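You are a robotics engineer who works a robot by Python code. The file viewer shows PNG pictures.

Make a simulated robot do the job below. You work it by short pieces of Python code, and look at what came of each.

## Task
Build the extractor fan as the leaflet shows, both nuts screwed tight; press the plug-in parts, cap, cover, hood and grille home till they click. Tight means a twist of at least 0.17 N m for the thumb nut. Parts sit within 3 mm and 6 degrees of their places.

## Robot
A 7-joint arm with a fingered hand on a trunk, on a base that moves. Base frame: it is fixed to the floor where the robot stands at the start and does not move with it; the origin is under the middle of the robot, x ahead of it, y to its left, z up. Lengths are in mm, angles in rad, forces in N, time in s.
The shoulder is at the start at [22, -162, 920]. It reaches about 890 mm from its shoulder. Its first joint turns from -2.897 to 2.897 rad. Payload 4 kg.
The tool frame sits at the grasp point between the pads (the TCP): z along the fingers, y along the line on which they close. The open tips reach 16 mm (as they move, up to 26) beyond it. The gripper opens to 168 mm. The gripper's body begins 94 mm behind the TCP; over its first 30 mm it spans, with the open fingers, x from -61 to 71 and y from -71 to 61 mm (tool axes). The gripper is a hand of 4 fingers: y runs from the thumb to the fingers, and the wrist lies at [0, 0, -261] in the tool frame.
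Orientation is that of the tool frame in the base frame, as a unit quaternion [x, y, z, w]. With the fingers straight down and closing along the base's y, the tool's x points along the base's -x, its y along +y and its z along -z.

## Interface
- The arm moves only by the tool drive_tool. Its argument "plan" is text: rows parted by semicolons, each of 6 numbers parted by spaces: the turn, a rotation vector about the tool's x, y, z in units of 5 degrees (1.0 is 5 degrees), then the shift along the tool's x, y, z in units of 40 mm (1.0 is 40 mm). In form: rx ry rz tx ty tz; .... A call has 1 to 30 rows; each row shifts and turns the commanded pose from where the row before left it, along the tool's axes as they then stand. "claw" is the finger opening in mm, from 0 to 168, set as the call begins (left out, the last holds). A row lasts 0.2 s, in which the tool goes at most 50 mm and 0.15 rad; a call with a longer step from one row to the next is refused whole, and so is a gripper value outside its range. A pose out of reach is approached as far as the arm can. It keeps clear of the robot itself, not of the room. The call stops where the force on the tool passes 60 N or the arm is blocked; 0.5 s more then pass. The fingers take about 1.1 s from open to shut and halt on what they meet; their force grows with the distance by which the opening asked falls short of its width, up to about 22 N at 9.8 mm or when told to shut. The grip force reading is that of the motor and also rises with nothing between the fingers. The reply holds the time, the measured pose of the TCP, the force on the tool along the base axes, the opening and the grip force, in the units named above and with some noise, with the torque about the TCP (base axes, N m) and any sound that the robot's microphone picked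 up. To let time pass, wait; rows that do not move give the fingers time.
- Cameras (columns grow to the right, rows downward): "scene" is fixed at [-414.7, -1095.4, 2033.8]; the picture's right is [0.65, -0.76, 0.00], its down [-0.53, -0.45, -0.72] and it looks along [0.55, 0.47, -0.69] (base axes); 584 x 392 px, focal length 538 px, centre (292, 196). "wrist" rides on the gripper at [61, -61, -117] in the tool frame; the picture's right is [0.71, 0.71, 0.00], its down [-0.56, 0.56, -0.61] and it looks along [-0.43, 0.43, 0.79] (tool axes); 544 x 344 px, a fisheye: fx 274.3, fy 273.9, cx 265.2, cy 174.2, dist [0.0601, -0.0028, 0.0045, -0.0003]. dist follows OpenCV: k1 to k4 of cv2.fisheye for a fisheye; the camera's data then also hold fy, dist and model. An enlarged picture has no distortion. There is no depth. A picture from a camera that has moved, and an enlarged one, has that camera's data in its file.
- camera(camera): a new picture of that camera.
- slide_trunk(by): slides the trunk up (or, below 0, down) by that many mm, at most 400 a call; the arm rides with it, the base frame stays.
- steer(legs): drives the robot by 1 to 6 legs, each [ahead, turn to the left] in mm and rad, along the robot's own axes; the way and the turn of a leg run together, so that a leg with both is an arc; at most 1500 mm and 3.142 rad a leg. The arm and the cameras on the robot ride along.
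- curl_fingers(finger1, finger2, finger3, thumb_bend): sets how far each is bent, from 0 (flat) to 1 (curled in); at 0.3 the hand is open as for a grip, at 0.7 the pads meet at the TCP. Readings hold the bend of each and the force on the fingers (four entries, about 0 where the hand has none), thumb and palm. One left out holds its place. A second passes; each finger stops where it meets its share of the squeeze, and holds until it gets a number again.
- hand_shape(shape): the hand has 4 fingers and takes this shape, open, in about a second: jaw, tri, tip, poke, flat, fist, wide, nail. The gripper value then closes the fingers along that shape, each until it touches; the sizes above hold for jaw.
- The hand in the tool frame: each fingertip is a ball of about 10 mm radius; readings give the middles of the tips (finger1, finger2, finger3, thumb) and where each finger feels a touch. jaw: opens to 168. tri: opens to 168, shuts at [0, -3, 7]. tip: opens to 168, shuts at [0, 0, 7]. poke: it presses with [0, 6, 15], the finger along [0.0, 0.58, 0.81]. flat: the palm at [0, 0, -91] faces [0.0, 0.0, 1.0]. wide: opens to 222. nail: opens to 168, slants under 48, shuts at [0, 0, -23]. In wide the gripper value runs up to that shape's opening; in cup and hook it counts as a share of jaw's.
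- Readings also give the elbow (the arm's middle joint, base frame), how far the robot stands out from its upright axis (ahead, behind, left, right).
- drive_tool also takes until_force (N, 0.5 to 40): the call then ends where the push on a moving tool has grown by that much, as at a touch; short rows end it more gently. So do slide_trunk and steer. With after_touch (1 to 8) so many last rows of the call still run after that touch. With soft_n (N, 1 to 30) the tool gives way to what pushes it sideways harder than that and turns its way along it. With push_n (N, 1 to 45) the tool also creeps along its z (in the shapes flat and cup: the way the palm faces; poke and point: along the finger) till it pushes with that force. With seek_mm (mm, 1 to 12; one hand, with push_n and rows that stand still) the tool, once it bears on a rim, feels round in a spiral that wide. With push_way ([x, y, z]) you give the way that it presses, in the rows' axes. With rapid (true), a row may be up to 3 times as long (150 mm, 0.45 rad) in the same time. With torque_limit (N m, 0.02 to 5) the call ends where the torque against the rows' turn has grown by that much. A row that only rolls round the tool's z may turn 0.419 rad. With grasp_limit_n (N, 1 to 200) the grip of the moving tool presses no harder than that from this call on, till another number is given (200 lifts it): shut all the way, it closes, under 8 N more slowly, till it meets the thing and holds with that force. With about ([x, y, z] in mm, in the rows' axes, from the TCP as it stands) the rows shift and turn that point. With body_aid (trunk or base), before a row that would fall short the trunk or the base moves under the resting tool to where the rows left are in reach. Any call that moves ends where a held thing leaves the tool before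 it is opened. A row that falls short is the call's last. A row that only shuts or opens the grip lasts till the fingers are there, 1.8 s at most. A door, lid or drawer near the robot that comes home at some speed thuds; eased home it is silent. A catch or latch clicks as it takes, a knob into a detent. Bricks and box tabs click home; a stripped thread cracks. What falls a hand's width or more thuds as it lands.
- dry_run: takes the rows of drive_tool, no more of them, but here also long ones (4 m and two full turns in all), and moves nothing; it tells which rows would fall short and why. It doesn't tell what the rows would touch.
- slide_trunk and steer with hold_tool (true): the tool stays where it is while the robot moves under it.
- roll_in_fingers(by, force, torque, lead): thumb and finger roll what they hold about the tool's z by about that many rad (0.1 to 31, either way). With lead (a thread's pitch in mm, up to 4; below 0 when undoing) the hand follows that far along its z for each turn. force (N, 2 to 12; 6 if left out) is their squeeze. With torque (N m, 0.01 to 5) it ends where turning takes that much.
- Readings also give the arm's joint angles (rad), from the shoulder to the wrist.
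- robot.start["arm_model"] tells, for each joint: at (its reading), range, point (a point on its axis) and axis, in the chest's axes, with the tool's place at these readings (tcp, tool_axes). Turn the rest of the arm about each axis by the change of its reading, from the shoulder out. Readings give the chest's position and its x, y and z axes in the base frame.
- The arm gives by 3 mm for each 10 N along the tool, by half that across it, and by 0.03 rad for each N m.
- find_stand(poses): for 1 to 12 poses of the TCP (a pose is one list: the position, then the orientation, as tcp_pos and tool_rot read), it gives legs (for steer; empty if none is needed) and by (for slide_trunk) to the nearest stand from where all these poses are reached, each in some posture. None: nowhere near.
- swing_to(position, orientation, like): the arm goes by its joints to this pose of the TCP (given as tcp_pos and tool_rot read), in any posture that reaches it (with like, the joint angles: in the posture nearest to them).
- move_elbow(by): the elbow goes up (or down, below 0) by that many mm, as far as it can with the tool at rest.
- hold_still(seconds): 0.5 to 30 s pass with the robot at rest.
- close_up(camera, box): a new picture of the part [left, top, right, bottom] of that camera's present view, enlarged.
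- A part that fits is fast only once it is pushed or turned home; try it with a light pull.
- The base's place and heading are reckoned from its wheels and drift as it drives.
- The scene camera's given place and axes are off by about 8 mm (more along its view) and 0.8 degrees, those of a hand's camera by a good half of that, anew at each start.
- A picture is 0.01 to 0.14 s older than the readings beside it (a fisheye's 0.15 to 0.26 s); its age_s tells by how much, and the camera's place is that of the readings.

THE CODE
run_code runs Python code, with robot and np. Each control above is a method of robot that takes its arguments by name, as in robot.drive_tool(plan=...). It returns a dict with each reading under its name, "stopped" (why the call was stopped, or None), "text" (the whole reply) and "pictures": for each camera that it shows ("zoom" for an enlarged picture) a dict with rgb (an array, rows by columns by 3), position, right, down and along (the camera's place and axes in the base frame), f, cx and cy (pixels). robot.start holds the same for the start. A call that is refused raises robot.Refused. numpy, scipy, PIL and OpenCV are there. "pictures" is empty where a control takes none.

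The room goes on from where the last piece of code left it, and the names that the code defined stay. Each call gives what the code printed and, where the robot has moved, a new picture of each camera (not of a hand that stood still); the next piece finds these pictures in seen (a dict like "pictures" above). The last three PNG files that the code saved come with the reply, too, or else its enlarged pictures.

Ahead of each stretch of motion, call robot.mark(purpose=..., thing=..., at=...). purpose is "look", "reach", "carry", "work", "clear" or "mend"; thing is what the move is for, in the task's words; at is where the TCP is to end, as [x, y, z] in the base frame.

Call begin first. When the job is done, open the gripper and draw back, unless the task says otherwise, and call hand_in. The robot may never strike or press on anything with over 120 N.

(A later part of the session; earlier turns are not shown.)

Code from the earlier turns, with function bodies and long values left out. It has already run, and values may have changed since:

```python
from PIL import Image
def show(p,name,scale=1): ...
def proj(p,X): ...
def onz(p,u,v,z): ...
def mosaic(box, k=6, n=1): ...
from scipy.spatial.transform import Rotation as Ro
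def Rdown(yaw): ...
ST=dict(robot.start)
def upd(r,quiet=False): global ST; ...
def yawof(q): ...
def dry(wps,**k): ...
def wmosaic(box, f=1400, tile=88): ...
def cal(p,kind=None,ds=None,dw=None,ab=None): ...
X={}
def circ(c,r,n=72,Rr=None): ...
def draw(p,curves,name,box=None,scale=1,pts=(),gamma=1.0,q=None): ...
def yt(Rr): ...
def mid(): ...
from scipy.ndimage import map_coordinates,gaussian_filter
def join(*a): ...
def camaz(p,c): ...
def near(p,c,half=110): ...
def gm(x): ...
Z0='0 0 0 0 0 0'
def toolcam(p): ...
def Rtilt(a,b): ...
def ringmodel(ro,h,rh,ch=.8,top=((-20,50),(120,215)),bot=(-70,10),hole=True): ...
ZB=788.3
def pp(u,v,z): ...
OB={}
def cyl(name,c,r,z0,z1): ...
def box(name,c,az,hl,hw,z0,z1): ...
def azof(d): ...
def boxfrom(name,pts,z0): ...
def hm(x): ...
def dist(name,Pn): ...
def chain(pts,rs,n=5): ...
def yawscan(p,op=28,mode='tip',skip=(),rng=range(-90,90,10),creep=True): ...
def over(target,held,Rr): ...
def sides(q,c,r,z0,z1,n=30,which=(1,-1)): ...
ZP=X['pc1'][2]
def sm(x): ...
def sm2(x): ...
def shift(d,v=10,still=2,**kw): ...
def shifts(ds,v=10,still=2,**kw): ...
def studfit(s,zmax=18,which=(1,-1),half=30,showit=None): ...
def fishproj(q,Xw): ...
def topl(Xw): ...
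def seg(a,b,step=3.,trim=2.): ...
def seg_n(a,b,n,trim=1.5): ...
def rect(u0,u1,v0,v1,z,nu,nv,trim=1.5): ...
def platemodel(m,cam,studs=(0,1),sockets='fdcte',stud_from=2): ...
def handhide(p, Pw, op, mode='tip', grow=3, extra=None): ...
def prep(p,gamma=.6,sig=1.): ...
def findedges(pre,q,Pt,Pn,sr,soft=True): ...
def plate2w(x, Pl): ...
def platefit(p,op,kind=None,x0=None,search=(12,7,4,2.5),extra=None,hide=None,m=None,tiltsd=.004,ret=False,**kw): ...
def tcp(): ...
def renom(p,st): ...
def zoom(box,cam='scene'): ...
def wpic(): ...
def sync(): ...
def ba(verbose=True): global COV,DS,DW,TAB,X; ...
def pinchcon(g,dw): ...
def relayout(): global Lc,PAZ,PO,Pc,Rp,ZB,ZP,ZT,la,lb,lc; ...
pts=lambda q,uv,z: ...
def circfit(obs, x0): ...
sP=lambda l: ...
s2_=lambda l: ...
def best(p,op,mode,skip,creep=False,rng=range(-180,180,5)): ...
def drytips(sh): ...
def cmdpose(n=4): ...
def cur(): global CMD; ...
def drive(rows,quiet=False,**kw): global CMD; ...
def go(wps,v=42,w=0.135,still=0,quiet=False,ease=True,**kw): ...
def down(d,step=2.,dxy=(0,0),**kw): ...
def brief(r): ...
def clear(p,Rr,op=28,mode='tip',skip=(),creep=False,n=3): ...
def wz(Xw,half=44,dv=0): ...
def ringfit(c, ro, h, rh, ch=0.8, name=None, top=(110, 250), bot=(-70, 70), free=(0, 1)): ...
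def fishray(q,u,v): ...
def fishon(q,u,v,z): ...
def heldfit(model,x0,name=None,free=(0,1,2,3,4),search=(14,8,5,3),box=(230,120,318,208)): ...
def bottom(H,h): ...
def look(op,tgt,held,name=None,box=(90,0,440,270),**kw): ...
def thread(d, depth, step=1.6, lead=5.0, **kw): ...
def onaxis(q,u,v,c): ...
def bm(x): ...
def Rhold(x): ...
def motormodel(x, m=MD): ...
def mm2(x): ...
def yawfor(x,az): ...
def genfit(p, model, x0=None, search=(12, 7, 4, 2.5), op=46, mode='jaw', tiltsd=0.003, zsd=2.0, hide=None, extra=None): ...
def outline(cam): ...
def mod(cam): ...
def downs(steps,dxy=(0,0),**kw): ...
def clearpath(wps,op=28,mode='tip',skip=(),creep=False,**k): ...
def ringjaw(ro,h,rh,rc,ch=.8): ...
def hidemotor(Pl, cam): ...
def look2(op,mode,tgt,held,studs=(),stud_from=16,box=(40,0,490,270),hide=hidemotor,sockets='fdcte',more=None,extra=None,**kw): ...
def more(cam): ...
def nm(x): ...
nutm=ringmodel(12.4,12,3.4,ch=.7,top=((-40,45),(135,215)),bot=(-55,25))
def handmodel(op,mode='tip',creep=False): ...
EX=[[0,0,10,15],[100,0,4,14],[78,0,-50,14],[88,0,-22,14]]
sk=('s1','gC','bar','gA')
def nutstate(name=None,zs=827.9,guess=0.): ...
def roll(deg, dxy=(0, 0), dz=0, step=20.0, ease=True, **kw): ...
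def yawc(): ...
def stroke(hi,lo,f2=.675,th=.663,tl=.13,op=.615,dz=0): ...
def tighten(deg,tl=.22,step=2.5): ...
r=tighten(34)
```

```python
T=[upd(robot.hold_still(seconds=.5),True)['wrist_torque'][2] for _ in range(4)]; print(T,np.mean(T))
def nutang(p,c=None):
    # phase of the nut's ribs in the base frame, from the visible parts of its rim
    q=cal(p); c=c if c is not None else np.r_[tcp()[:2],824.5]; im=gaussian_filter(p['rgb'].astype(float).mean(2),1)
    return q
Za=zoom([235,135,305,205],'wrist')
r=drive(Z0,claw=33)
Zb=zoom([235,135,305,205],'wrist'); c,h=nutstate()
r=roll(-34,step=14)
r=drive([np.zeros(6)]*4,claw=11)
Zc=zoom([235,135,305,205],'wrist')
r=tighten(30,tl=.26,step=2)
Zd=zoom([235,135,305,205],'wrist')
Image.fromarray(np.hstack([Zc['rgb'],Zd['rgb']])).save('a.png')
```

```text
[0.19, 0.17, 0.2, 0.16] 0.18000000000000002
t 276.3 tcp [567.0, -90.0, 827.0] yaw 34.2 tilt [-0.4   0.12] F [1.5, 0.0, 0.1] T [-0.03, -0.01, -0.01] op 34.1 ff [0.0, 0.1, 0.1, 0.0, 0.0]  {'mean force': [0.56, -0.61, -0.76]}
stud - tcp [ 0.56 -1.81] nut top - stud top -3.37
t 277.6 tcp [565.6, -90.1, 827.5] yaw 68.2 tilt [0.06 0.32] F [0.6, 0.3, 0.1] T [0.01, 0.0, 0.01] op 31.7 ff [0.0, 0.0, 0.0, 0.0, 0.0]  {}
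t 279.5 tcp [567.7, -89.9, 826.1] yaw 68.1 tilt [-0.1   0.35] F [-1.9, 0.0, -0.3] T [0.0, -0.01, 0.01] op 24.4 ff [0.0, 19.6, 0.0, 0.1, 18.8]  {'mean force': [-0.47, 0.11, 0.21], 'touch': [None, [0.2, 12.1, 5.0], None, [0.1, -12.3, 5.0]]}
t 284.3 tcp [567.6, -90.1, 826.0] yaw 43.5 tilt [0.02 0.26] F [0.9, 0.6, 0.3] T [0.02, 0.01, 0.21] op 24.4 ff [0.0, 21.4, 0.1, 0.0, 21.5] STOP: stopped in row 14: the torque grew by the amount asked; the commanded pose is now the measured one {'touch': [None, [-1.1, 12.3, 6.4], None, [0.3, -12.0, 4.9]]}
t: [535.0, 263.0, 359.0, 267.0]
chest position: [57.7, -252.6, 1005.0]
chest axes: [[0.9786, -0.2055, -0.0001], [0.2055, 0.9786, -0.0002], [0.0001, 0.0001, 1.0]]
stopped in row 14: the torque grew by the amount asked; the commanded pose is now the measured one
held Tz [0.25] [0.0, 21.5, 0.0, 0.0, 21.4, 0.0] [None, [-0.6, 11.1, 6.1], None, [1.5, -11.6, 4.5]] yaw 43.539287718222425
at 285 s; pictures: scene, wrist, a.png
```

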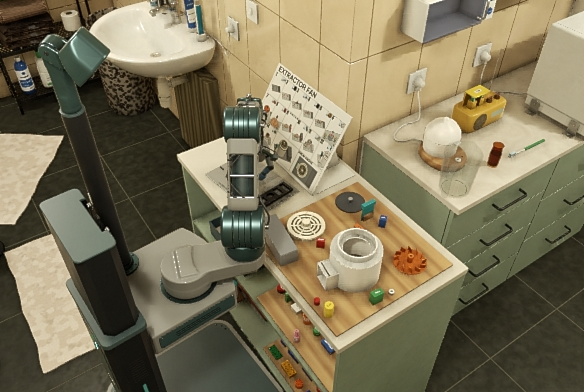

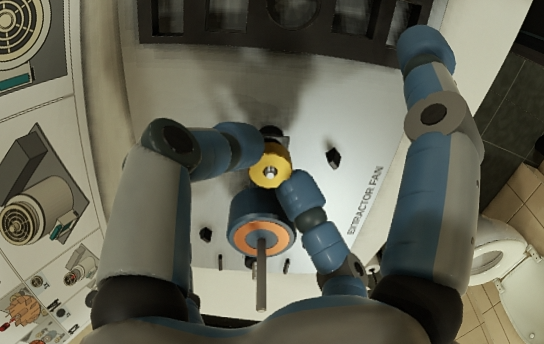

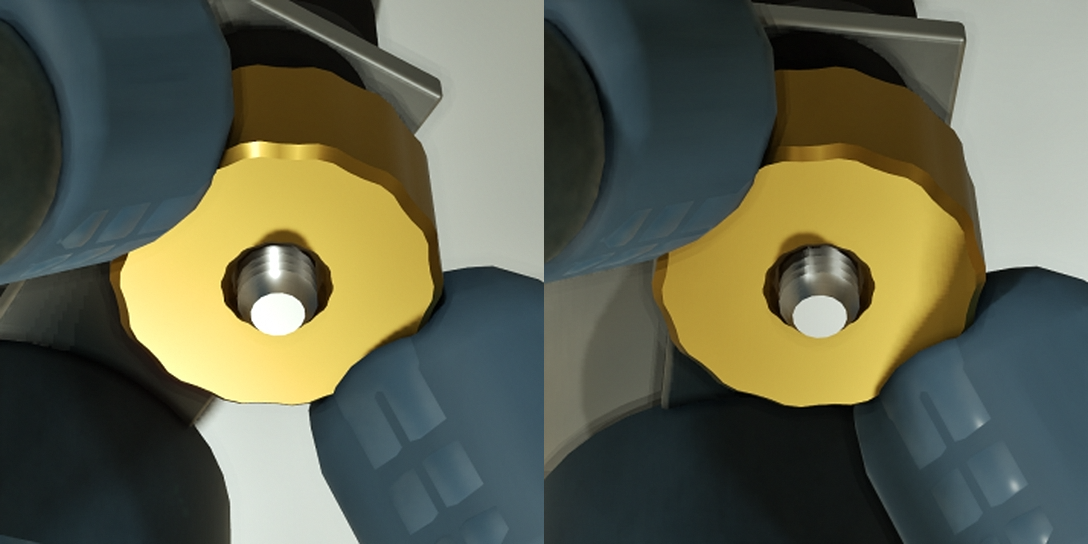

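```python
robot.mark(purpose='clear',thing='thumb nut',at=[567,-90,915])
r=drive(Z0,claw=32)
cyl('nA',X['s1'],12.5,ZP+27,ZP+39)
g=X['n2']
for y in range(-88,-76,2): print(y,clear([*g[:2],806],Rdown(y),29,'tip',('n2',),False,3))
Rg=Rdown(-82); p0=cur()[0]
wp=[([p0[0],p0[1],890],None,25),([p0[0]-12,p0[1]-25,935],Rdown(33)),([545,-300,945],Rdown(-50)),([g[0],g[1]+5,915],Rg),([g[0],g[1],870],Rg,25),([g[0],g[1],845],Rg,12)]
assert clearpath(wp,32,'tip',skip=('nA','gC','s1'))>3
robot.mark(purpose='reach',thing='thumb nut',at=[float(g[0]),float(g[1]),806])
dry(wp); r=go(wp,still=2); print(r['fingertips'])
M=wmosaic([170,60,400,240],f=1000); q=cal(M)
def boxpts(k,z=None):
    o=OB[k]; a=np.radians(o[2]); e1=np.array([np.cos(a),np.sin(a),0])*o[3]; e2=np.array([-np.sin(a),np.cos(a),0])*o[4]; c=np.r_[o[1],o[-1] if z is None else z]
    return np.array([c+e1+e2,c-e1+e2,c-e1-e2,c+e1-e2])
draw(M,[circ(g+[0,0,1],12.4),boxpts('term'),boxpts('term',ZB)],'a.png',gamma=.7)
```

```text
t 285.5 tcp [567.5, -90.3, 826.1] yaw 43.2 tilt [0.13 0.3 ] F [-0.1, 0.7, -0.4] T [-0.02, 0.02, 0.01] op 29.7 ff [0.0, 0.1, 0.1, 0.0, 0.0]  {'mean force': [-0.13, 0.24, 0.12]}
-88 [(-5.2, 'term'), (6.5, 'grille'), (8.3, 'hood')]
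-86 [(-3.9, 'term'), (6.5, 'grille'), (11.7, 'hood')]
-84 [(-2.6, 'term'), (6.5, 'grille'), (8.6, 'gk')]
-82 [(-1.3, 'term'), (4.2, 'gk'), (6.5, 'grille')]
-80 [(-0.1, 'gk'), (-0.0, 'term'), (6.5, 'grille')]
-78 [(-4.4, 'gk'), (1.3, 'term'), (6.5, 'grille')]
[(7.9, 'motor', array([566., -91., 832.])), (11.2, 'hood', array([ 565., -473.,  849.])), (14.5, 'bar', array([566., -91., 832.]))]
24 every row is in reach
fingertips at the last pose, as now bent (base frame): [[552.0, -377.0, 840.0], [587.0, -470.0, 839.0], [579.0, -569.0, 840.0], [543.0, -476.0, 840.0]]
t 290.8 tcp [564.7, -471.3, 844.9] yaw -82.0 tilt [ 0.01 -0.16] F [-0.2, -0.2, -0.3] T [0.01, 0.02, 0.01] op 31.2 ff [0.0, 0.1, 0.0, 0.0, 0.0]  {'mean force': [0.07, 0.26, -0.18]}
[[123.1, 0.6, -12.5], [-0.5, 25.6, 6.8], [-123.3, -0.1, -12.5], [0.7, -24.7, 6.3]]
at 291 s; pictures: scene, wrist, a.png
```

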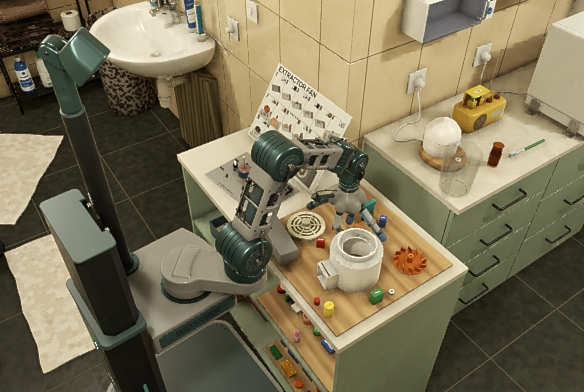

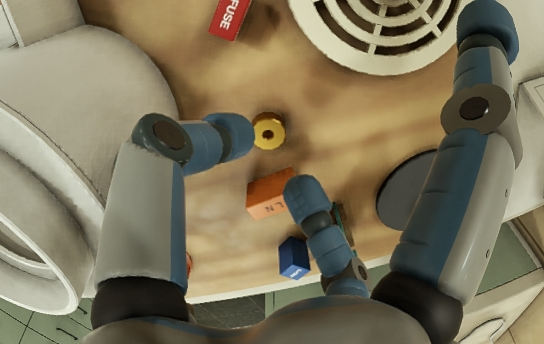

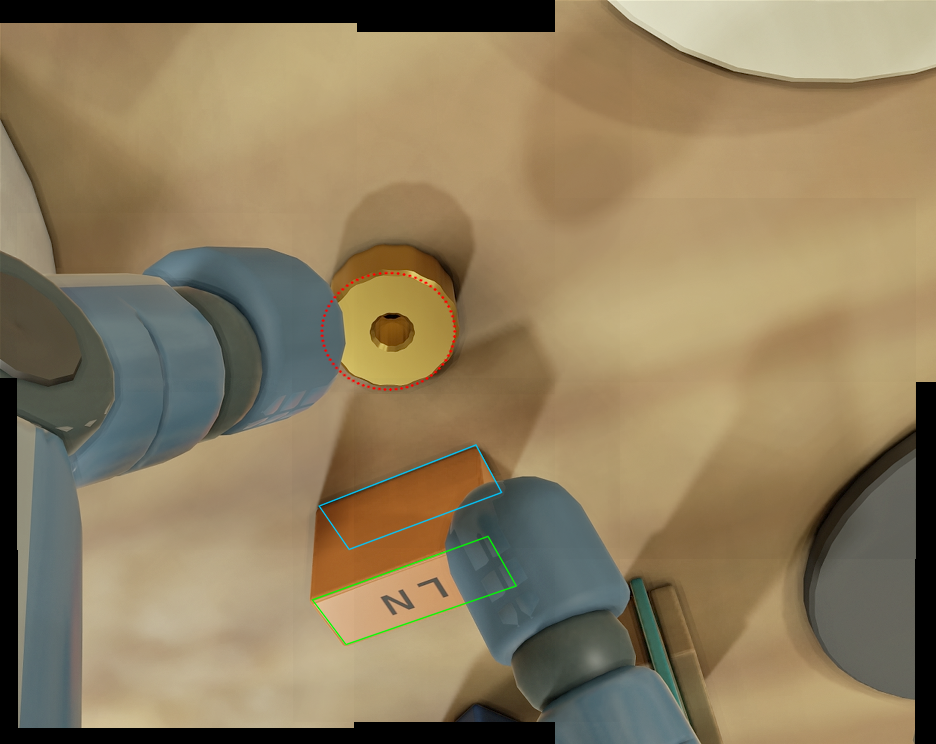

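```python
g=onz(q,392,332,799); print(g); Rg=Rdown(-81); tg=(g+g-tcp()+cur()[0])/2-Rg.apply([0,1.2,0])
print(tg,clear([*tg[:2],806],Rg,28.5,'tip',('n2',),False,3))
r=go([([tg[0],tg[1],830],Rg,8),([tg[0],tg[1],818],Rg,6)],claw=28)
r=downs([2,2,1.5,1.5]+[1.1]*9,until_force=2.5); print(r['fingertips'])
Z=zoom([205,110,345,250],'wrist'); draw(Z,[boxpts('term')],'a.png',None,1.2,gamma=.7)
```

```text
[ 565.13 -472.27  799.  ]
[ 564.09 -473.31  799.05] [(-0.9, 'term'), (1.1, 'gk'), (6.5, 'grille')]
t 292.3 tcp [563.2, -474.2, 817.5] yaw -81.2 tilt [-0.07 -0.09] F [-0.2, -0.1, 1.3] T [0.01, -0.01, 0.01] op 29.1 ff [0.0, 0.1, 0.0, 0.0, 0.0]  {}
t 295.2 tcp [564.9, -474.1, 806.4] yaw -81.2 tilt [0. 0.] F [-0.7, -0.4, 0.2] T [0.0, -0.02, 0.0] op 29.7 ff [0.1, 0.4, 0.1, 0.1, 0.0] STOP: stopped in row 12: the force on the tool changed by as much as was asked; the commanded pose now lies on the r {'touch': [None, [1.4, 24.1, 17.8], None, None]}
[[124.0, 0.0, -13.1], [0.3, 22.9, 5.7], [-123.3, -0.1, -12.5], [0.8, -24.4, 5.5]]
at 295 s; pictures: scene, wrist, a.png
```

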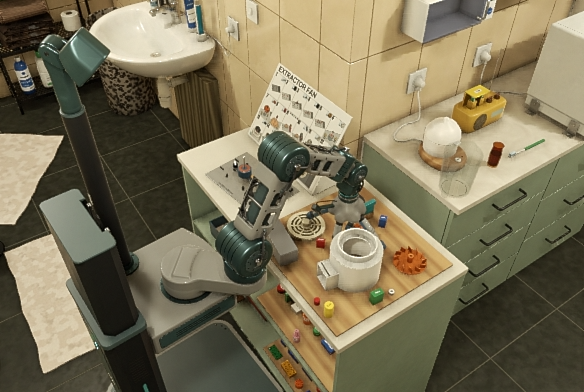

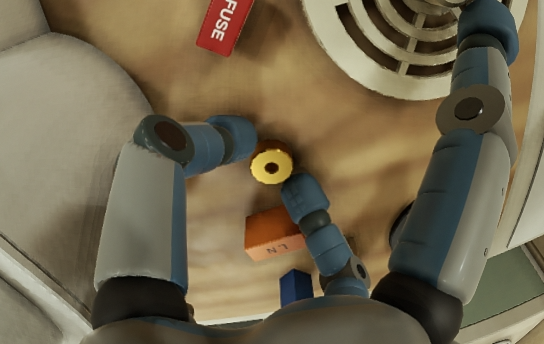

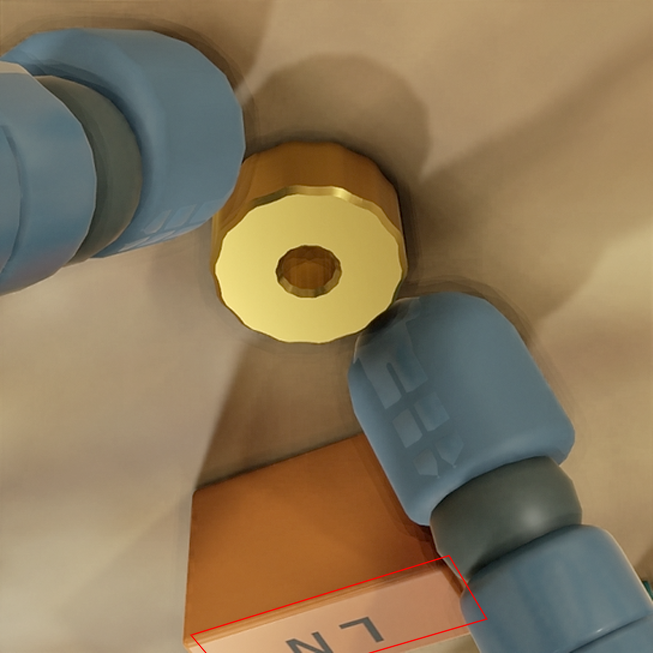

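```python
p0,R0=cur()
r=drive(Z0,claw=15)
robot.mark(purpose='carry',thing='thumb nut',at=[580,19,834])
r=shifts([[0,0,14,9],[0,3,60,25]],still=0); print(r['fingertips'])
HELD=heldfit(nutm,[1.,.3,6.,0,0],'b.png',box=(220,110,320,210))
```

```text
t 296.3 tcp [563.5, -473.6, 805.1] yaw -81.2 tilt [-0.07 -0.09] F [0.3, 0.6, -0.3] T [0.05, -0.02, 0.0] op 23.0 ff [0.6, 15.8, 0.0, 0.1, 15.8]  {'mean force': [0.15, 0.09, 0.75], 'touch': [[114.9, 1.9, 2.5], [0.2, 11.5, 5.3], None, [-1.0, -12.4, 5.1]]}
t 297.7 tcp [564.6, -470.6, 863.5] yaw -81.2 tilt [0. 0.] F [-0.6, -0.6, -0.5] T [-0.04, -0.02, 0.01] op 23.0 ff [0.1, 16.1, 0.0, 0.0, 16.0]  {'touch': [None, [0.3, 12.0, 6.0], None, [0.4, -12.3, 4.7]]}
[[97.1, -0.3, 3.7], [0.3, 18.7, 5.7], [-108.2, 0.1, -1.7], [-0.1, -17.5, 5.2]]
edges 126 / 130 inl 85 med 0.6 [ 0.43  0.72  6.16 -0.27  0.38]
at 298 s; pictures: scene, wrist, b.png
```

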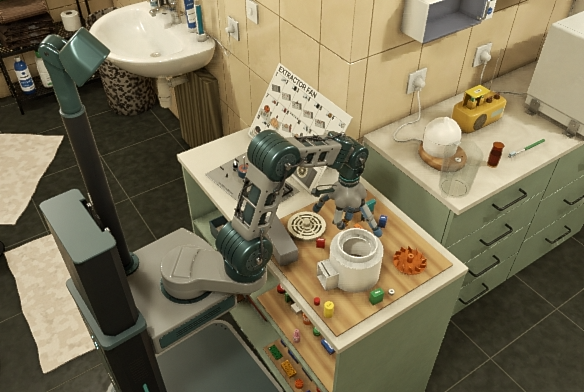

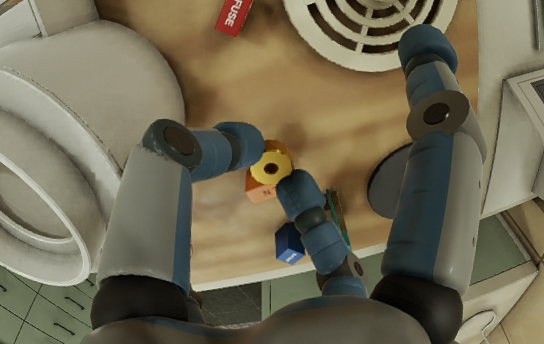

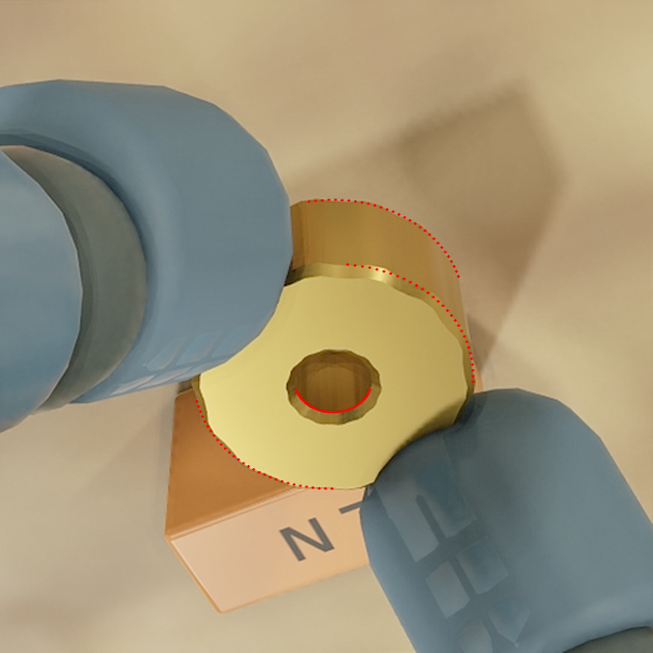

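```python
OB.pop('n2'); hb=bottom(HELD,12); Rg=Rdown(-49); t1=over(X['s2']+[-.3,-.6,8],hb,Rg); p0=cur()[0]
wp=[([p0[0]-4,p0[1]+30,915],Rdown(-79)),([550,-200,935],Rdown(-65)),([t1[0]-6,t1[1]-12,925],Rg),(t1+[0,0,30],Rg,28),(t1,Rg,12)]
assert clearpath(wp,24,'tip',creep=True)>4
r=go(wp,still=2); print(r['joint angles'])
HELD=heldfit(nutm,HELD,box=(220,110,320,210)); HELD[3:]*=.5; hb=bottom(HELD,12)
d,M,x=look2(24,'tip',[55,0,42],hb,studs=(1,),stud_from=29,extra=EX)
```

```text
[(13.2, 'motor', array([580.,  18., 854.])), (14.1, 's2', array([580.,  18., 854.])), (20.0, 'hood', array([ 564., -467.,  870.]))]
t 301.9 tcp [579.6, 18.5, 854.2] yaw -49.0 tilt [ 0.16 -0.2 ] F [-0.1, -0.6, 0.0] T [0.01, 0.0, 0.01] op 23.0 ff [0.0, 15.5, 0.0, 0.0, 15.5]  {'mean force': [0.16, -0.31, -0.37], 'touch': [None, [0.7, 12.3, 6.5], None, [-0.1, -12.3, 4.8]]}
[-0.035, -0.981, 0.517, 1.524, 0.007, 1.1, 0.087]
edges 128 / 130 inl 89 med 0.56 [0.57 0.66 5.66 0.83 0.15]
fit: n 300 inl 180 med 0.75 shift [ 0.07 -0.19 -0.23] turn [-0.2   0.06  0.38]
to go [ 1.02 -0.15 -9.12] | reading [579.6  18.5 854.2] cmd [580.15  18.07 854.13]
at 302 s; pictures: scene, wrist, a.png
```

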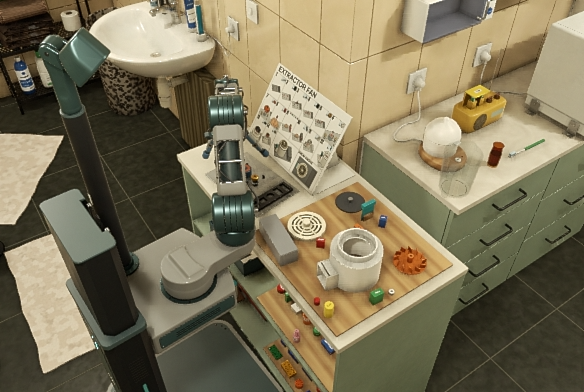

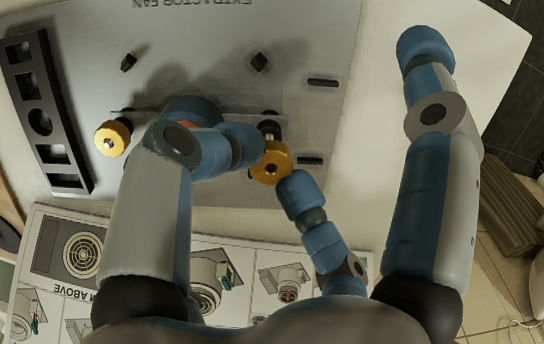

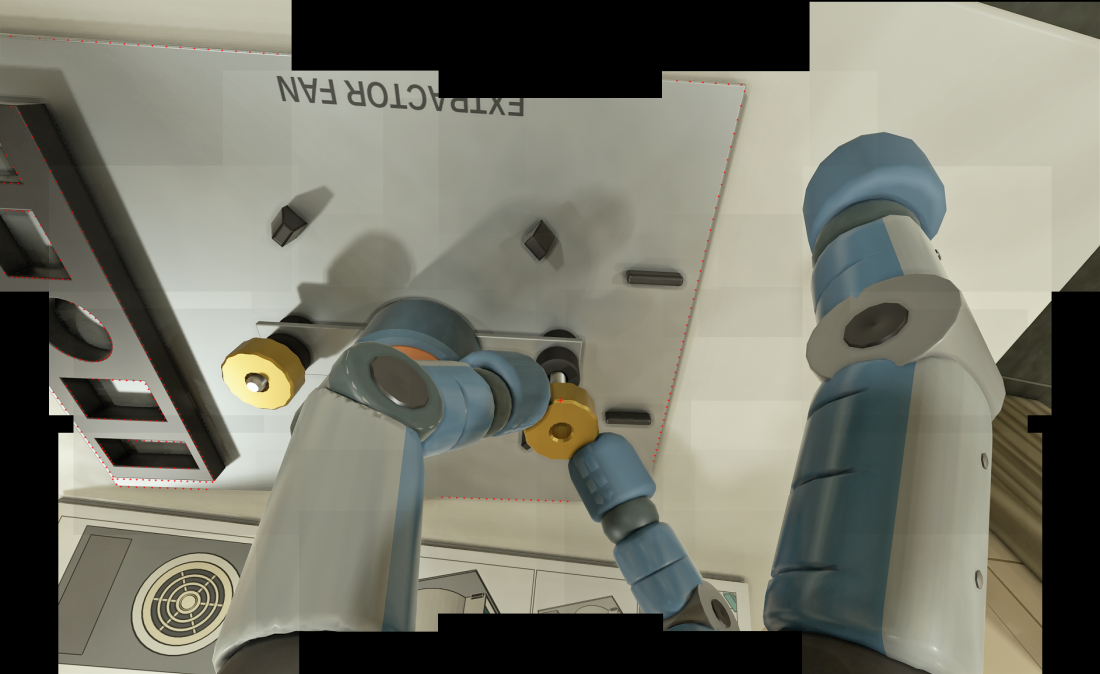

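```python
r=downs([2,2,2,1.5,1.5,1.5,1.5,2,2,1.5]+[1.0]*8,dxy=(.7,0),until_force=4)
Z=zoom([220,110,320,210],'wrist'); draw(Z,[],'a.png',None,1.0,gamma=.7)
```

```text
t 305.3 tcp [579.5, 19.0, 833.5] yaw -49.2 tilt [ 0.1  -0.05] F [1.6, -3.9, -1.0] T [-0.03, -0.03, -0.02] op 23.2 ff [0.0, 16.3, 0.1, 0.1, 16.8] STOP: stopped in row 15: the force on the tool changed by as much as was asked; the commanded pose now lies on the r {'touch': [None, [-0.5, 12.5, 6.5], None, [0.2, -11.9, 6.1]]}
at 305 s; pictures: scene, wrist, a.png
```

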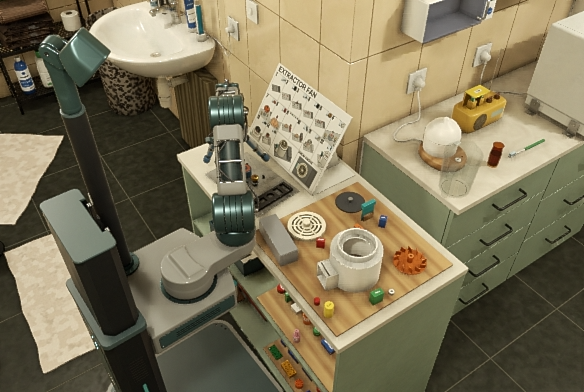

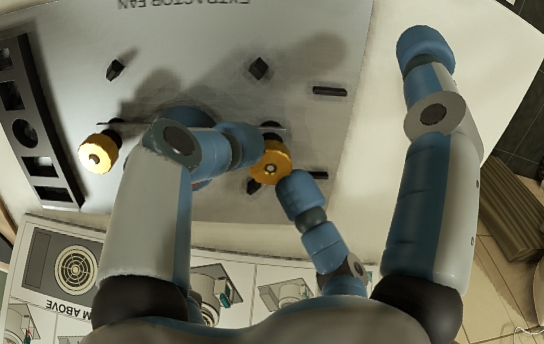

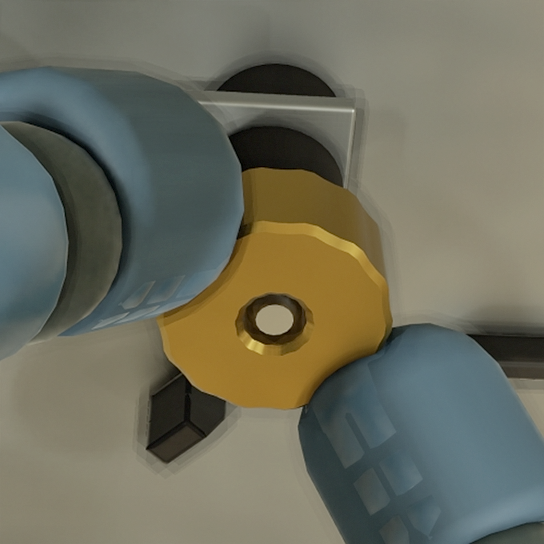

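```python
robot.mark(purpose='work',thing='thumb nut',at=[580,18.5,828])
sk2=('s2','gD','bar','gB')
print([(y,*clear([*X['s2'][:2],829],Rdown(y),33,'tip',sk2,False,1)[0]) for y in list(range(-152,-138,3))+[-103,-98,-93]+list(range(-56,-42,3))])
r=upd(robot.curl_fingers(finger1=0.02,finger3=0.02)); print(r['fingertips'],r['bend'])
c,h=nutstate('a.png'); print(cur()[0])
```

```text
[(-152, -1.7, 'motor'), (-149, -0.1, 'motor'), (-146, 1.6, 'motor'), (-143, 3.2, 'motor'), (-140, 4.9, 'motor'), (-103, 5.6, 'nA'), (-98, 4.9, 'nA'), (-93, 5.3, 'nA'), (-56, 5.3, 'motor'), (-53, 3.7, 'motor'), (-50, 2.0, 'motor'), (-47, 0.4, 'motor'), (-44, -1.2, 'motor')]
t 306.3 tcp [579.6, 19.0, 833.5] yaw -49.2 tilt [ 0.1  -0.05] F [1.8, -1.2, -0.6] T [-0.01, -0.01, 0.02] op 108.4 ff [0.0, 15.9, 0.0, 0.0, 16.1]  {'mean force': [1.59, -2.32, -1.03], 'touch': [None, [-0.5, 12.3, 6.3], None, [-0.1, -11.6, 5.8]]}
[[120.3, 0.1, -10.4], [-0.7, 18.0, 6.1], [-117.8, 0.2, -7.9], [0.3, -19.4, 5.0]] [0.08, 0.66, 0.1, 0.65]
stud - tcp [-0.55  0.35] nut top - stud top 0.66
[580.61  18.62 834.81]
at 306 s; pictures: scene, wrist, a.png
```

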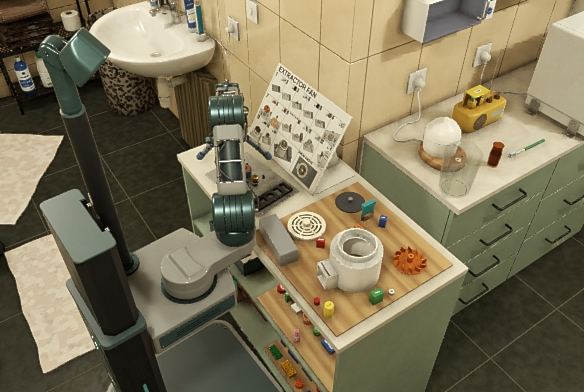

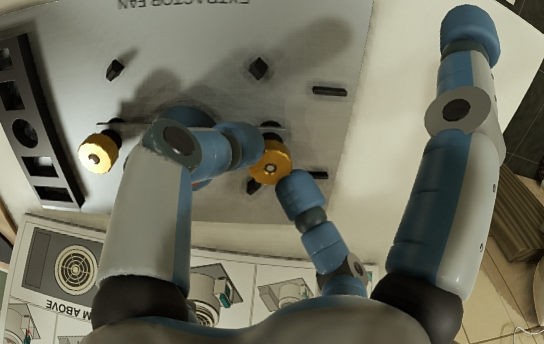

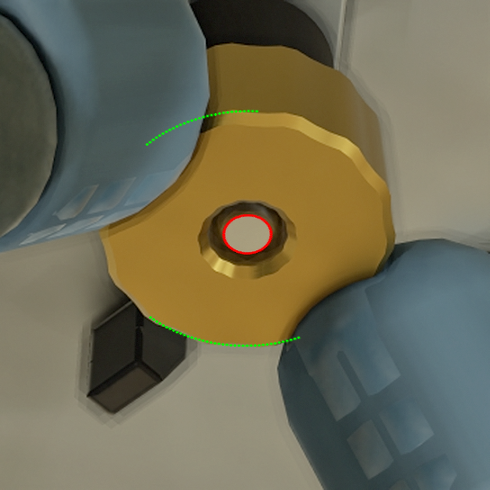

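```python
r=roll(96,step=15,torque_limit=.15); print(r['fingertips'])
upd(robot.curl_fingers(finger1=0.02,finger3=0.02,finger2=.615,thumb_bend=.615),True); print(ST['fingertips'])
c,h=nutstate('a.png'); hs=[.66,h]
def stroke(hi,lo,f2=.675,th=.663,tl=.13,op=.615,to=None):
    if to is not None:
        p0,R0=cur(); d=R0.inv().apply(np.array(to)-p0)/40
        drive([np.r_[0,0,-1.5,d/2],np.r_[0,0,-1.5,Ro.from_euler('z',7.5,degrees=True).apply(d/2)]]+[np.r_[0,0,-((hi-yawc())-15)*a/5,0,0,0] for a in(.25,.27,.27,.15,.06)],True)
    else: roll(-(hi-yawc()),quiet=True,step=22)
    r=upd(robot.curl_fingers(finger2=f2,thumb_bend=th),True); g=r['finger forces']
    r=roll(hi-lo,step=19,torque_limit=tl,quiet=True)
    print('grip',g[1],g[4],'->',r['finger forces'][1],r['finger forces'][4],'idle',r['finger forces'][0],r['finger forces'][2],'z',r['tcp_pos'][2],'F',r['wrist_force'],'Tz',r['wrist_torque'][2],'yaw %.0f'%yawof(r['tool_rot']),(r['stopped'] or '')[:70],'SOUND' if 'sound' in r['text'] else '',end=' ')
    if r['stopped']: return r,None
    upd(robot.curl_fingers(finger2=op,thumb_bend=op),True)
    c,h=nutstate('a.png'); return r,h
for i in range(4):
    r,h=stroke(-50,-145,to=[580.1,18.6,831] if i==0 else None)
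    if h is None: break
    hs.append(h)
    if hs[-3]-h<.2: break
```

```text
t 308.3 tcp [579.1, 18.9, 833.7] yaw -145.1 tilt [-0.14  0.07] F [0.7, -1.2, -2.5] T [0.01, 0.01, 0.07] op 111.9 ff [0.1, 16.1, 0.0, 0.0, 14.9]  {'touch': [None, [-0.7, 12.4, 6.3], None, [0.2, -11.9, 6.3]]}
[[124.5, -0.3, -13.7], [-0.7, 18.0, 6.1], [-119.4, -0.1, -9.4], [0.3, -19.4, 5.0]]
[[124.9, -0.3, -14.3], [1.1, 28.8, 7.3], [-126.6, -1.0, -15.2], [0.4, -28.2, 5.8]]
stud - tcp [0.63 0.48] nut top - stud top 0.28
grip 6.5 8.5 -> 8.5 8.0 idle 0.0 0.0 z 830.1 F [1.5, 1.5, 0.5] Tz 0.01 yaw -145   stud - tcp [ 1.14 -0.4 ] nut top - stud top 0.19
grip 7.6 9.8 -> 8.7 8.5 idle 0.0 0.0 z 830.4 F [2.5, 0.5, -0.1] Tz -0.01 yaw -145   stud - tcp [2.37 0.49] nut top - stud top -0.19
grip 7.1 7.7 -> 7.0 9.2 idle 0.0 0.0 z 830.5 F [-0.4, 3.1, 0.1] Tz 0.03 yaw -145   stud - tcp [0.76 0.77] nut top - stud top -0.27
grip 6.8 7.3 -> 6.4 8.0 idle 0.0 0.0 z 830.3 F [1.0, 2.9, 0.3] Tz 0.03 yaw -145   stud - tcp [1.29 0.19] nut top - stud top -0.61
at 332 s; pictures: scene, wrist, a.png
```

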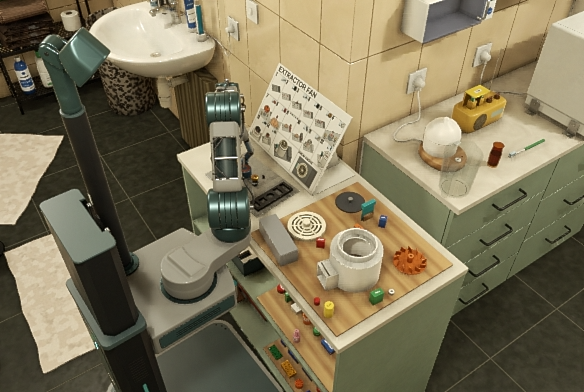

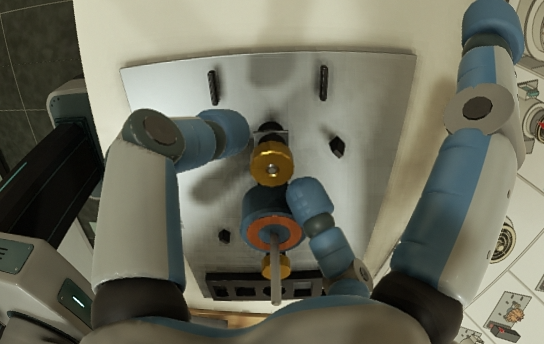

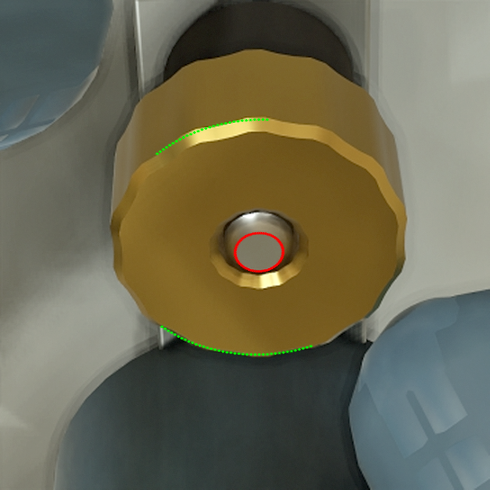

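```python
for i in range(11):
    r,h=stroke(-51,-144,to={0:[580.8,18.8,830.2],5:[580.8,18.8,829.2]}.get(i))
    if h is None: break
    hs.append(h)
    if hs[-4]-h<.3 or h<-3.15: break
```

```text
grip 7.7 9.6 -> 8.9 9.5 idle 0.0 0.0 z 829.4 F [-0.8, 0.1, 0.2] Tz 0.04 yaw -144   stud - tcp [-0.75 -0.91] nut top - stud top -0.79
grip 7.3 10.7 -> 7.9 10.1 idle 0.1 0.0 z 828.8 F [-1.1, 1.3, -0.5] Tz -0.01 yaw -144   stud - tcp [-0.02  0.38] nut top - stud top -1.21
grip 8.1 9.5 -> 8.0 8.7 idle 0.0 0.1 z 829.3 F [-1.8, -0.9, 0.6] Tz 0.06 yaw -144   stud - tcp [-0.25 -0.28] nut top - stud top -1.32
grip 7.3 9.9 -> 7.2 9.1 idle 0.0 0.1 z 829.6 F [-0.4, 2.3, -0.9] Tz 0.04 yaw -144   stud - tcp [0.55 0.98] nut top - stud top -1.70
grip 6.8 7.7 -> 6.4 9.1 idle 0.0 0.0 z 829.6 F [-2.3, 1.5, 0.1] Tz 0.06 yaw -144   stud - tcp [-0.32 -0.19] nut top - stud top -1.87
grip 6.1 9.4 -> 8.4 10.3 idle 0.0 0.0 z 829.8 F [-2.2, 1.1, 0.2] Tz 0.06 yaw -144   stud - tcp [-0.29 -0.06] nut top - stud top -2.13
grip 8.3 10.4 -> 8.0 10.4 idle 0.0 0.1 z 827.6 F [-0.8, 1.5, 0.0] Tz 0.06 yaw -144   stud - tcp [0.65 2.28] nut top - stud top -2.38
grip 6.5 10.2 -> 6.9 10.1 idle 0.0 0.0 z 829.0 F [-3.5, 2.4, 1.0] Tz -0.01 yaw -144   stud - tcp [-1.13  1.18] nut top - stud top -2.63
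grip 7.2 8.8 -> 7.4 9.1 idle 0.1 0.0 z 828.7 F [-1.9, 0.2, 0.7] Tz 0.02 yaw -144   stud - tcp [0.73 0.26] nut top - stud top -2.80
grip 7.7 9.7 -> 8.2 9.9 idle 0.0 0.0 z 828.2 F [-1.4, 1.2, -0.1] Tz 0.01 yaw -144   stud - tcp [-0.27  1.14] nut top - stud top -3.20
at 389 s; pictures: scene, wrist, a.png
```

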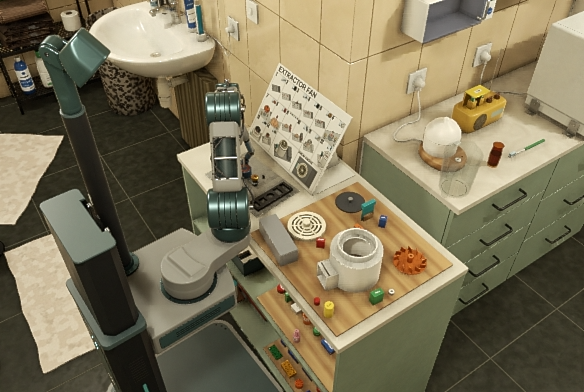

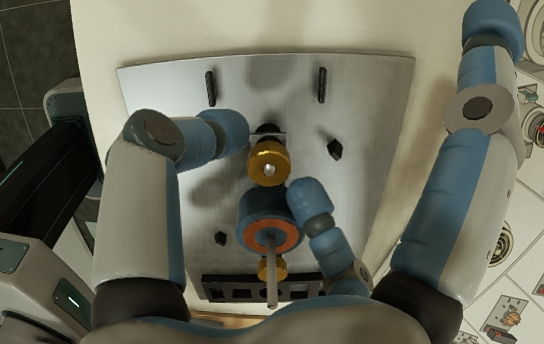

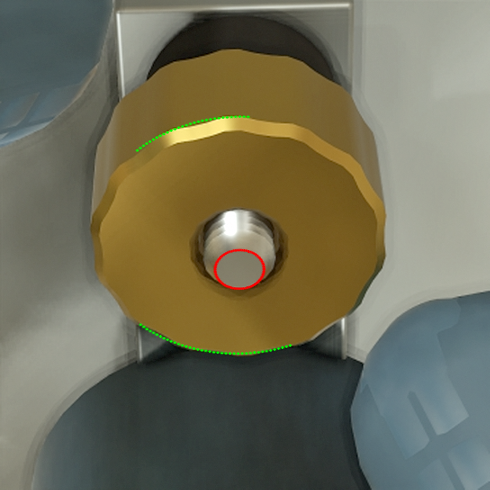

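```python
p0,R0=cur(); d=R0.inv().apply([0,0,827.6-p0[2]])/40
drive([np.r_[0,0,-1.5,0,0,0]]+[np.r_[0,0,-((-52-yawc())-7.5)*a/5,0,0,0] for a in(.2,.24,.24,.2)]+[np.r_[0,0,-((-52-yawc())-7.5)*.06/5,d/2]]*2,True); print(yawc(),cur()[0])
r=drive([np.zeros(6)]*2,claw=11); print(r['shape'],r['fingertips'])
r=upd(robot.curl_fingers(finger1=0.0,finger3=0.0)); print(r['fingertips'])
r=drive([np.r_[0,0,.8,0,0,0]]*7,torque_limit=.25); print(r['fingertips'])
```

```text
-51.999998819062114 [580.8  18.8 827.6]
t 393.1 tcp [580.3, 18.5, 827.8] yaw -52.0 tilt [-0.05  0.15] F [-1.2, -1.4, -0.9] T [-0.02, 0.0, 0.01] op 22.5 ff [0.0, 17.7, 0.1, 0.0, 20.4]  {'mean force': [-0.76, -0.6, -0.11], 'touch': [None, [1.5, 12.4, 5.9], None, [-1.3, -11.6, 5.2]]}
tip [[98.5, 0.5, 4.6], [0.0, 18.2, 5.8], [-102.7, -0.1, 3.3], [-0.2, -19.0, 5.1]]
t 394.1 tcp [580.6, 18.8, 828.1] yaw -52.0 tilt [-0.05  0.15] F [-1.7, -1.2, -1.8] T [-0.01, 0.04, -0.03] op 109.7 ff [0.1, 17.3, 0.0, 0.0, 18.6]  {'mean force': [-1.6, -1.1, -1.01], 'touch': [None, [1.2, 12.1, 6.3], None, [-0.9, -13.7, 6.1]]}
[[121.3, -0.1, -11.2], [0.0, 18.2, 5.8], [-124.4, -0.2, -13.0], [-0.6, -18.9, 5.6]]
t 395.8 tcp [580.4, 18.6, 828.1] yaw -79.9 tilt [-0.34  0.13] F [-1.3, -1.5, -1.9] T [-0.03, 0.02, 0.0] op 113.7 ff [0.0, 17.3, 0.0, 0.1, 18.4]  {'touch': [None, [0.3, 12.0, 6.6], None, [0.4, -13.7, 6.4]]}
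[[124.5, 0.0, -12.9], [0.0, 18.2, 5.8], [-126.1, -0.5, -15.2], [-0.6, -18.9, 5.6]]
at 396 s; pictures: scene, wrist
```

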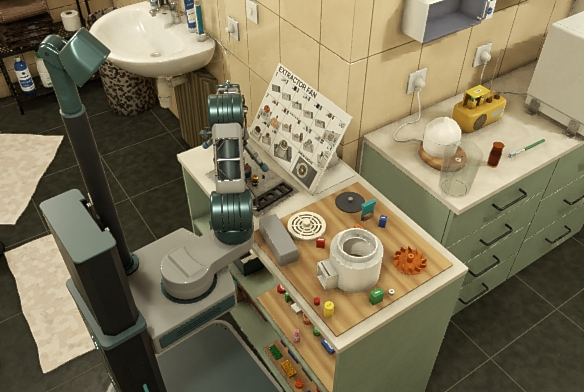

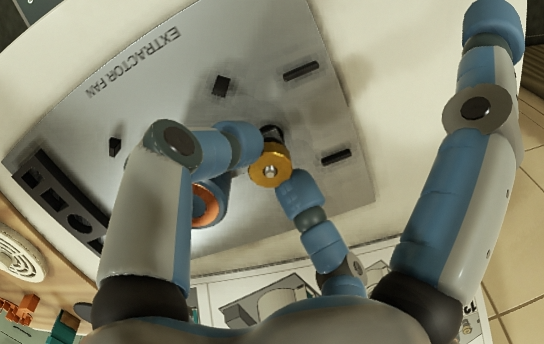

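```python
r=tighten(63,tl=.25,step=3.5)
```

```text
t 399.8 tcp [579.9, 18.8, 828.1] yaw -143.3 tilt [-0.33 -0.11] F [-2.8, -4.0, 0.0] T [-0.04, 0.03, 0.04] op 113.6 ff [0.0, 20.0, 0.1, 0.1, 17.4]  {'touch': [None, [0.5, 12.3, 5.8], None, [-0.4, -11.2, 6.5]]}

held Tz [0.08] [0.1, 20.0, 0.0, 0.0, 17.4, 0.0] [None, [0.3, 12.0, 5.8], None, [0.3, -11.8, 6.2]] yaw -143.27537153975334
at 400 s; pictures: scene, wrist
```

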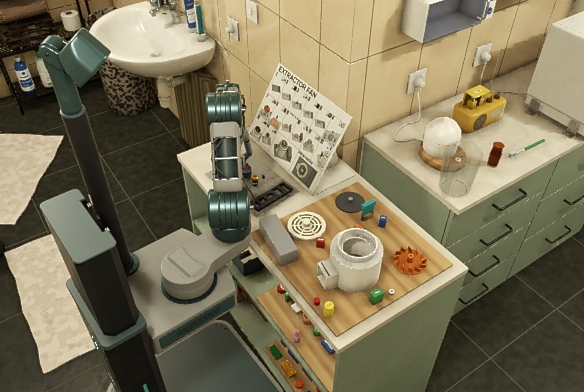

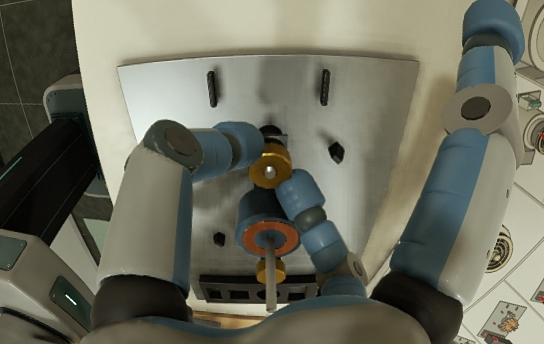

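```python
r=drive(Z0,claw=31.5,quiet=True); c,h=nutstate()
r=roll(-91,step=22,quiet=True)
r=drive([np.zeros(6)]*2,claw=11,quiet=True)
r=upd(robot.curl_fingers(finger1=0.0,finger3=0.0)); print(r['fingertips'])
Zc=zoom([235,135,305,205],'wrist')
r=tighten(88,tl=.26,step=3)
T=[upd(robot.hold_still(seconds=.5),True)['wrist_torque'][2] for _ in range(2)]; print(T)
Zd=zoom([235,135,305,205],'wrist'); Image.fromarray(np.hstack([Zc['rgb'],Zd['rgb']])).resize((816,408)).save('a.png')
```

```text
stud - tcp [0.34 0.38] nut top - stud top -3.25
t 406.2 tcp [581.0, 18.5, 825.5] yaw -52.2 tilt [0. 0.] F [-0.8, -1.3, 0.7] T [0.0, -0.01, -0.01] op 111.5 ff [0.0, 18.3, 0.0, 0.0, 18.2]  {'mean force': [0.04, -0.02, -0.16], 'touch': [None, [0.7, 11.7, 5.8], None, [0.4, -11.7, 5.5]]}
[[124.5, 0.1, -12.6], [0.3, 18.1, 5.8], [-125.7, 0.1, -15.4], [0.5, -18.7, 5.9]]
t 414.5 tcp [582.5, 20.5, 826.5] yaw -139.6 tilt [-0.08  0.22] F [3.4, 1.9, 0.7] T [0.01, -0.01, 0.08] op 111.5 ff [0.0, 17.7, 0.1, 0.0, 16.2]  {'touch': [None, [-2.0, 11.9, 5.8], None, [-1.8, -11.2, 6.5]]}

held Tz [0.1] [0.1, 17.7, 0.0, 0.0, 16.2, 0.0] [None, [-2.1, 12.6, 6.1], None, [-1.9, -12.1, 5.9]] yaw -139.65182436488016
[0.06, 0.1]
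at 416 s; pictures: scene, wrist, a.png
```

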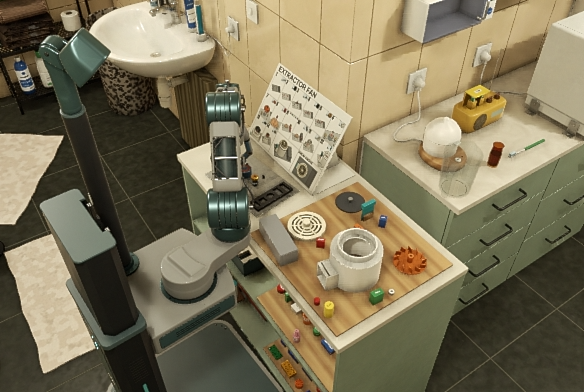

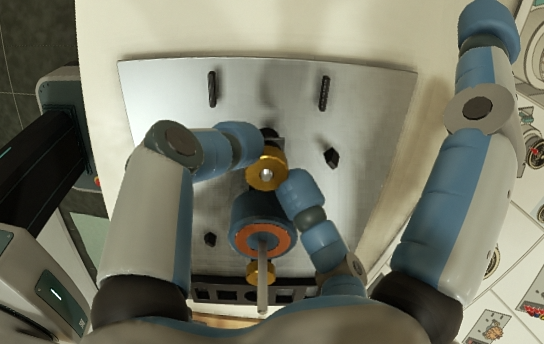

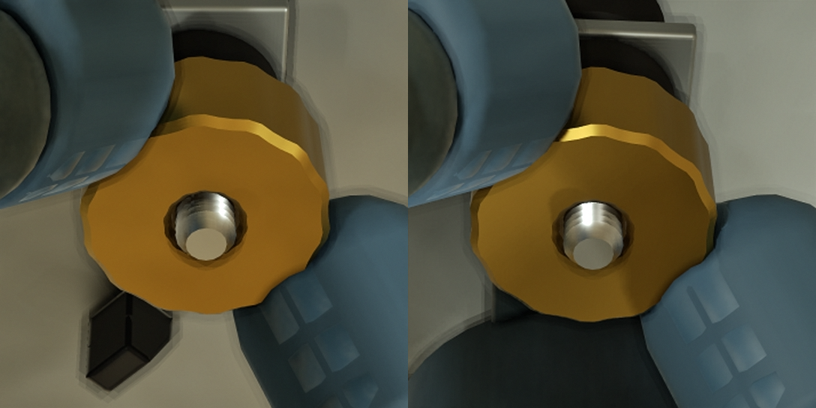

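```python
r=drive(Z0,claw=31.5,quiet=True); c,h=nutstate()
r=roll(-(-114-yawc()),step=12,quiet=True); c,h=nutstate('a.png')
r=drive([np.zeros(6)]*3,claw=0); print(r['fingertips'])
for i in range(5):
    r=drive([np.r_[0,0,.6,0,0,0]]*2,torque_limit=.3,quiet=True); T=r['wrist_torque'][2]; print('%.1f'%yawof(r['tool_rot']),T,r['wrist_force'],r['finger forces'],r['touch'],r['stopped'])
    if T>.24 or r['stopped']: break
```

```text
stud - tcp [-0.38  0.54] nut top - stud top -3.35
stud - tcp [-0.21  0.87] nut top - stud top -3.42
t 420.2 tcp [580.2, 18.2, 825.1] yaw -114.1 tilt [ 0.06 -0.1 ] F [-2.9, 2.6, -0.1] T [-0.05, 0.0, -0.07] op 20.1 ff [0.1, 20.1, 0.0, 0.0, 22.6]  {'mean force': [-1.08, 0.79, 0.22], 'touch': [None, [1.2, 11.8, 6.2], None, [-1.0, -11.1, 5.7]]}
[[105.3, -0.3, 0.8], [-0.7, 19.4, 6.5], [-105.6, 0.1, 0.8], [-0.4, -18.1, 5.4]]
-119.7 0.08 [-1.1, 0.3, -0.1] [0.0, 19.2, 0.0, 0.0, 20.3, 0.0] [None, [0.1, 12.6, 6.7], None, [0.2, -12.2, 6.1]] None
-125.3 0.16 [-0.2, -0.7, -0.4] [0.0, 20.1, 0.0, 0.0, 20.6, 0.0] [None, [-0.1, 12.5, 5.4], None, [0.2, -11.9, 6.3]] None
-131.3 0.27 [-2.2, 0.7, -0.1] [0.0, 21.1, 0.0, 0.1, 22.6, 0.0] [None, [-1.5, 11.7, 6.3], None, [0.6, -12.6, 5.8]] None
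at 423 s; pictures: scene, wrist, a.png
```

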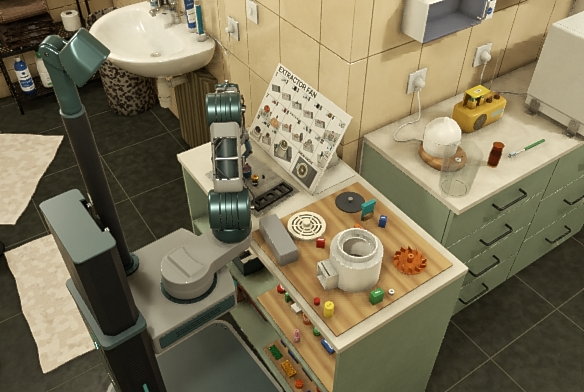

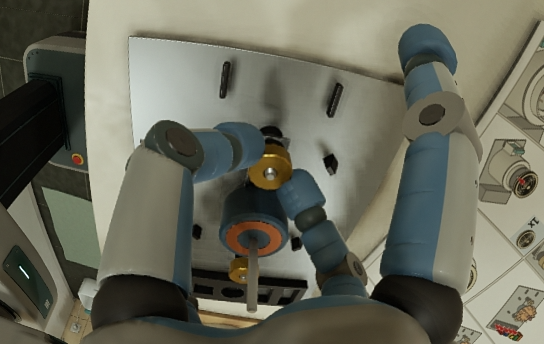

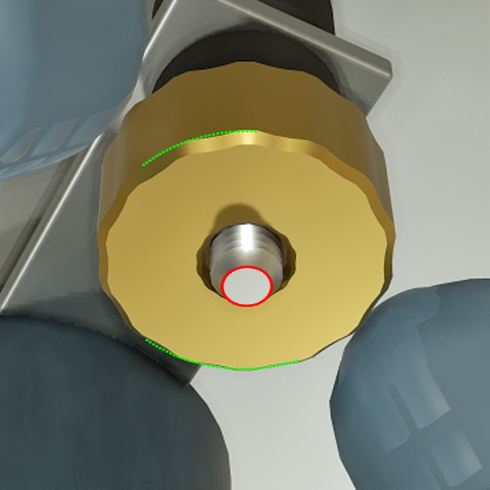

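```python
T=[upd(robot.hold_still(seconds=.5),True)['wrist_torque'][2] for _ in range(3)]; print(T,np.mean(T))
cyl('nB',X['s2'],12.5,ZP+27,ZP+39)
Pn=mosaic([340,255,420,320],6,3); Pnc=cal(Pn); show(Pn,'a.png',2.2)
sp=np.r_[OB['spacer'][1],ZB+10]; print(sp,proj(Pnc,sp)*2.2)
```

```text
[0.28, 0.22, 0.26] 0.25333333333333335
[ 480.11 -699.21  797.09] [676.79 477.14]
at 424 s; pictures: scene, wrist, a.png
```

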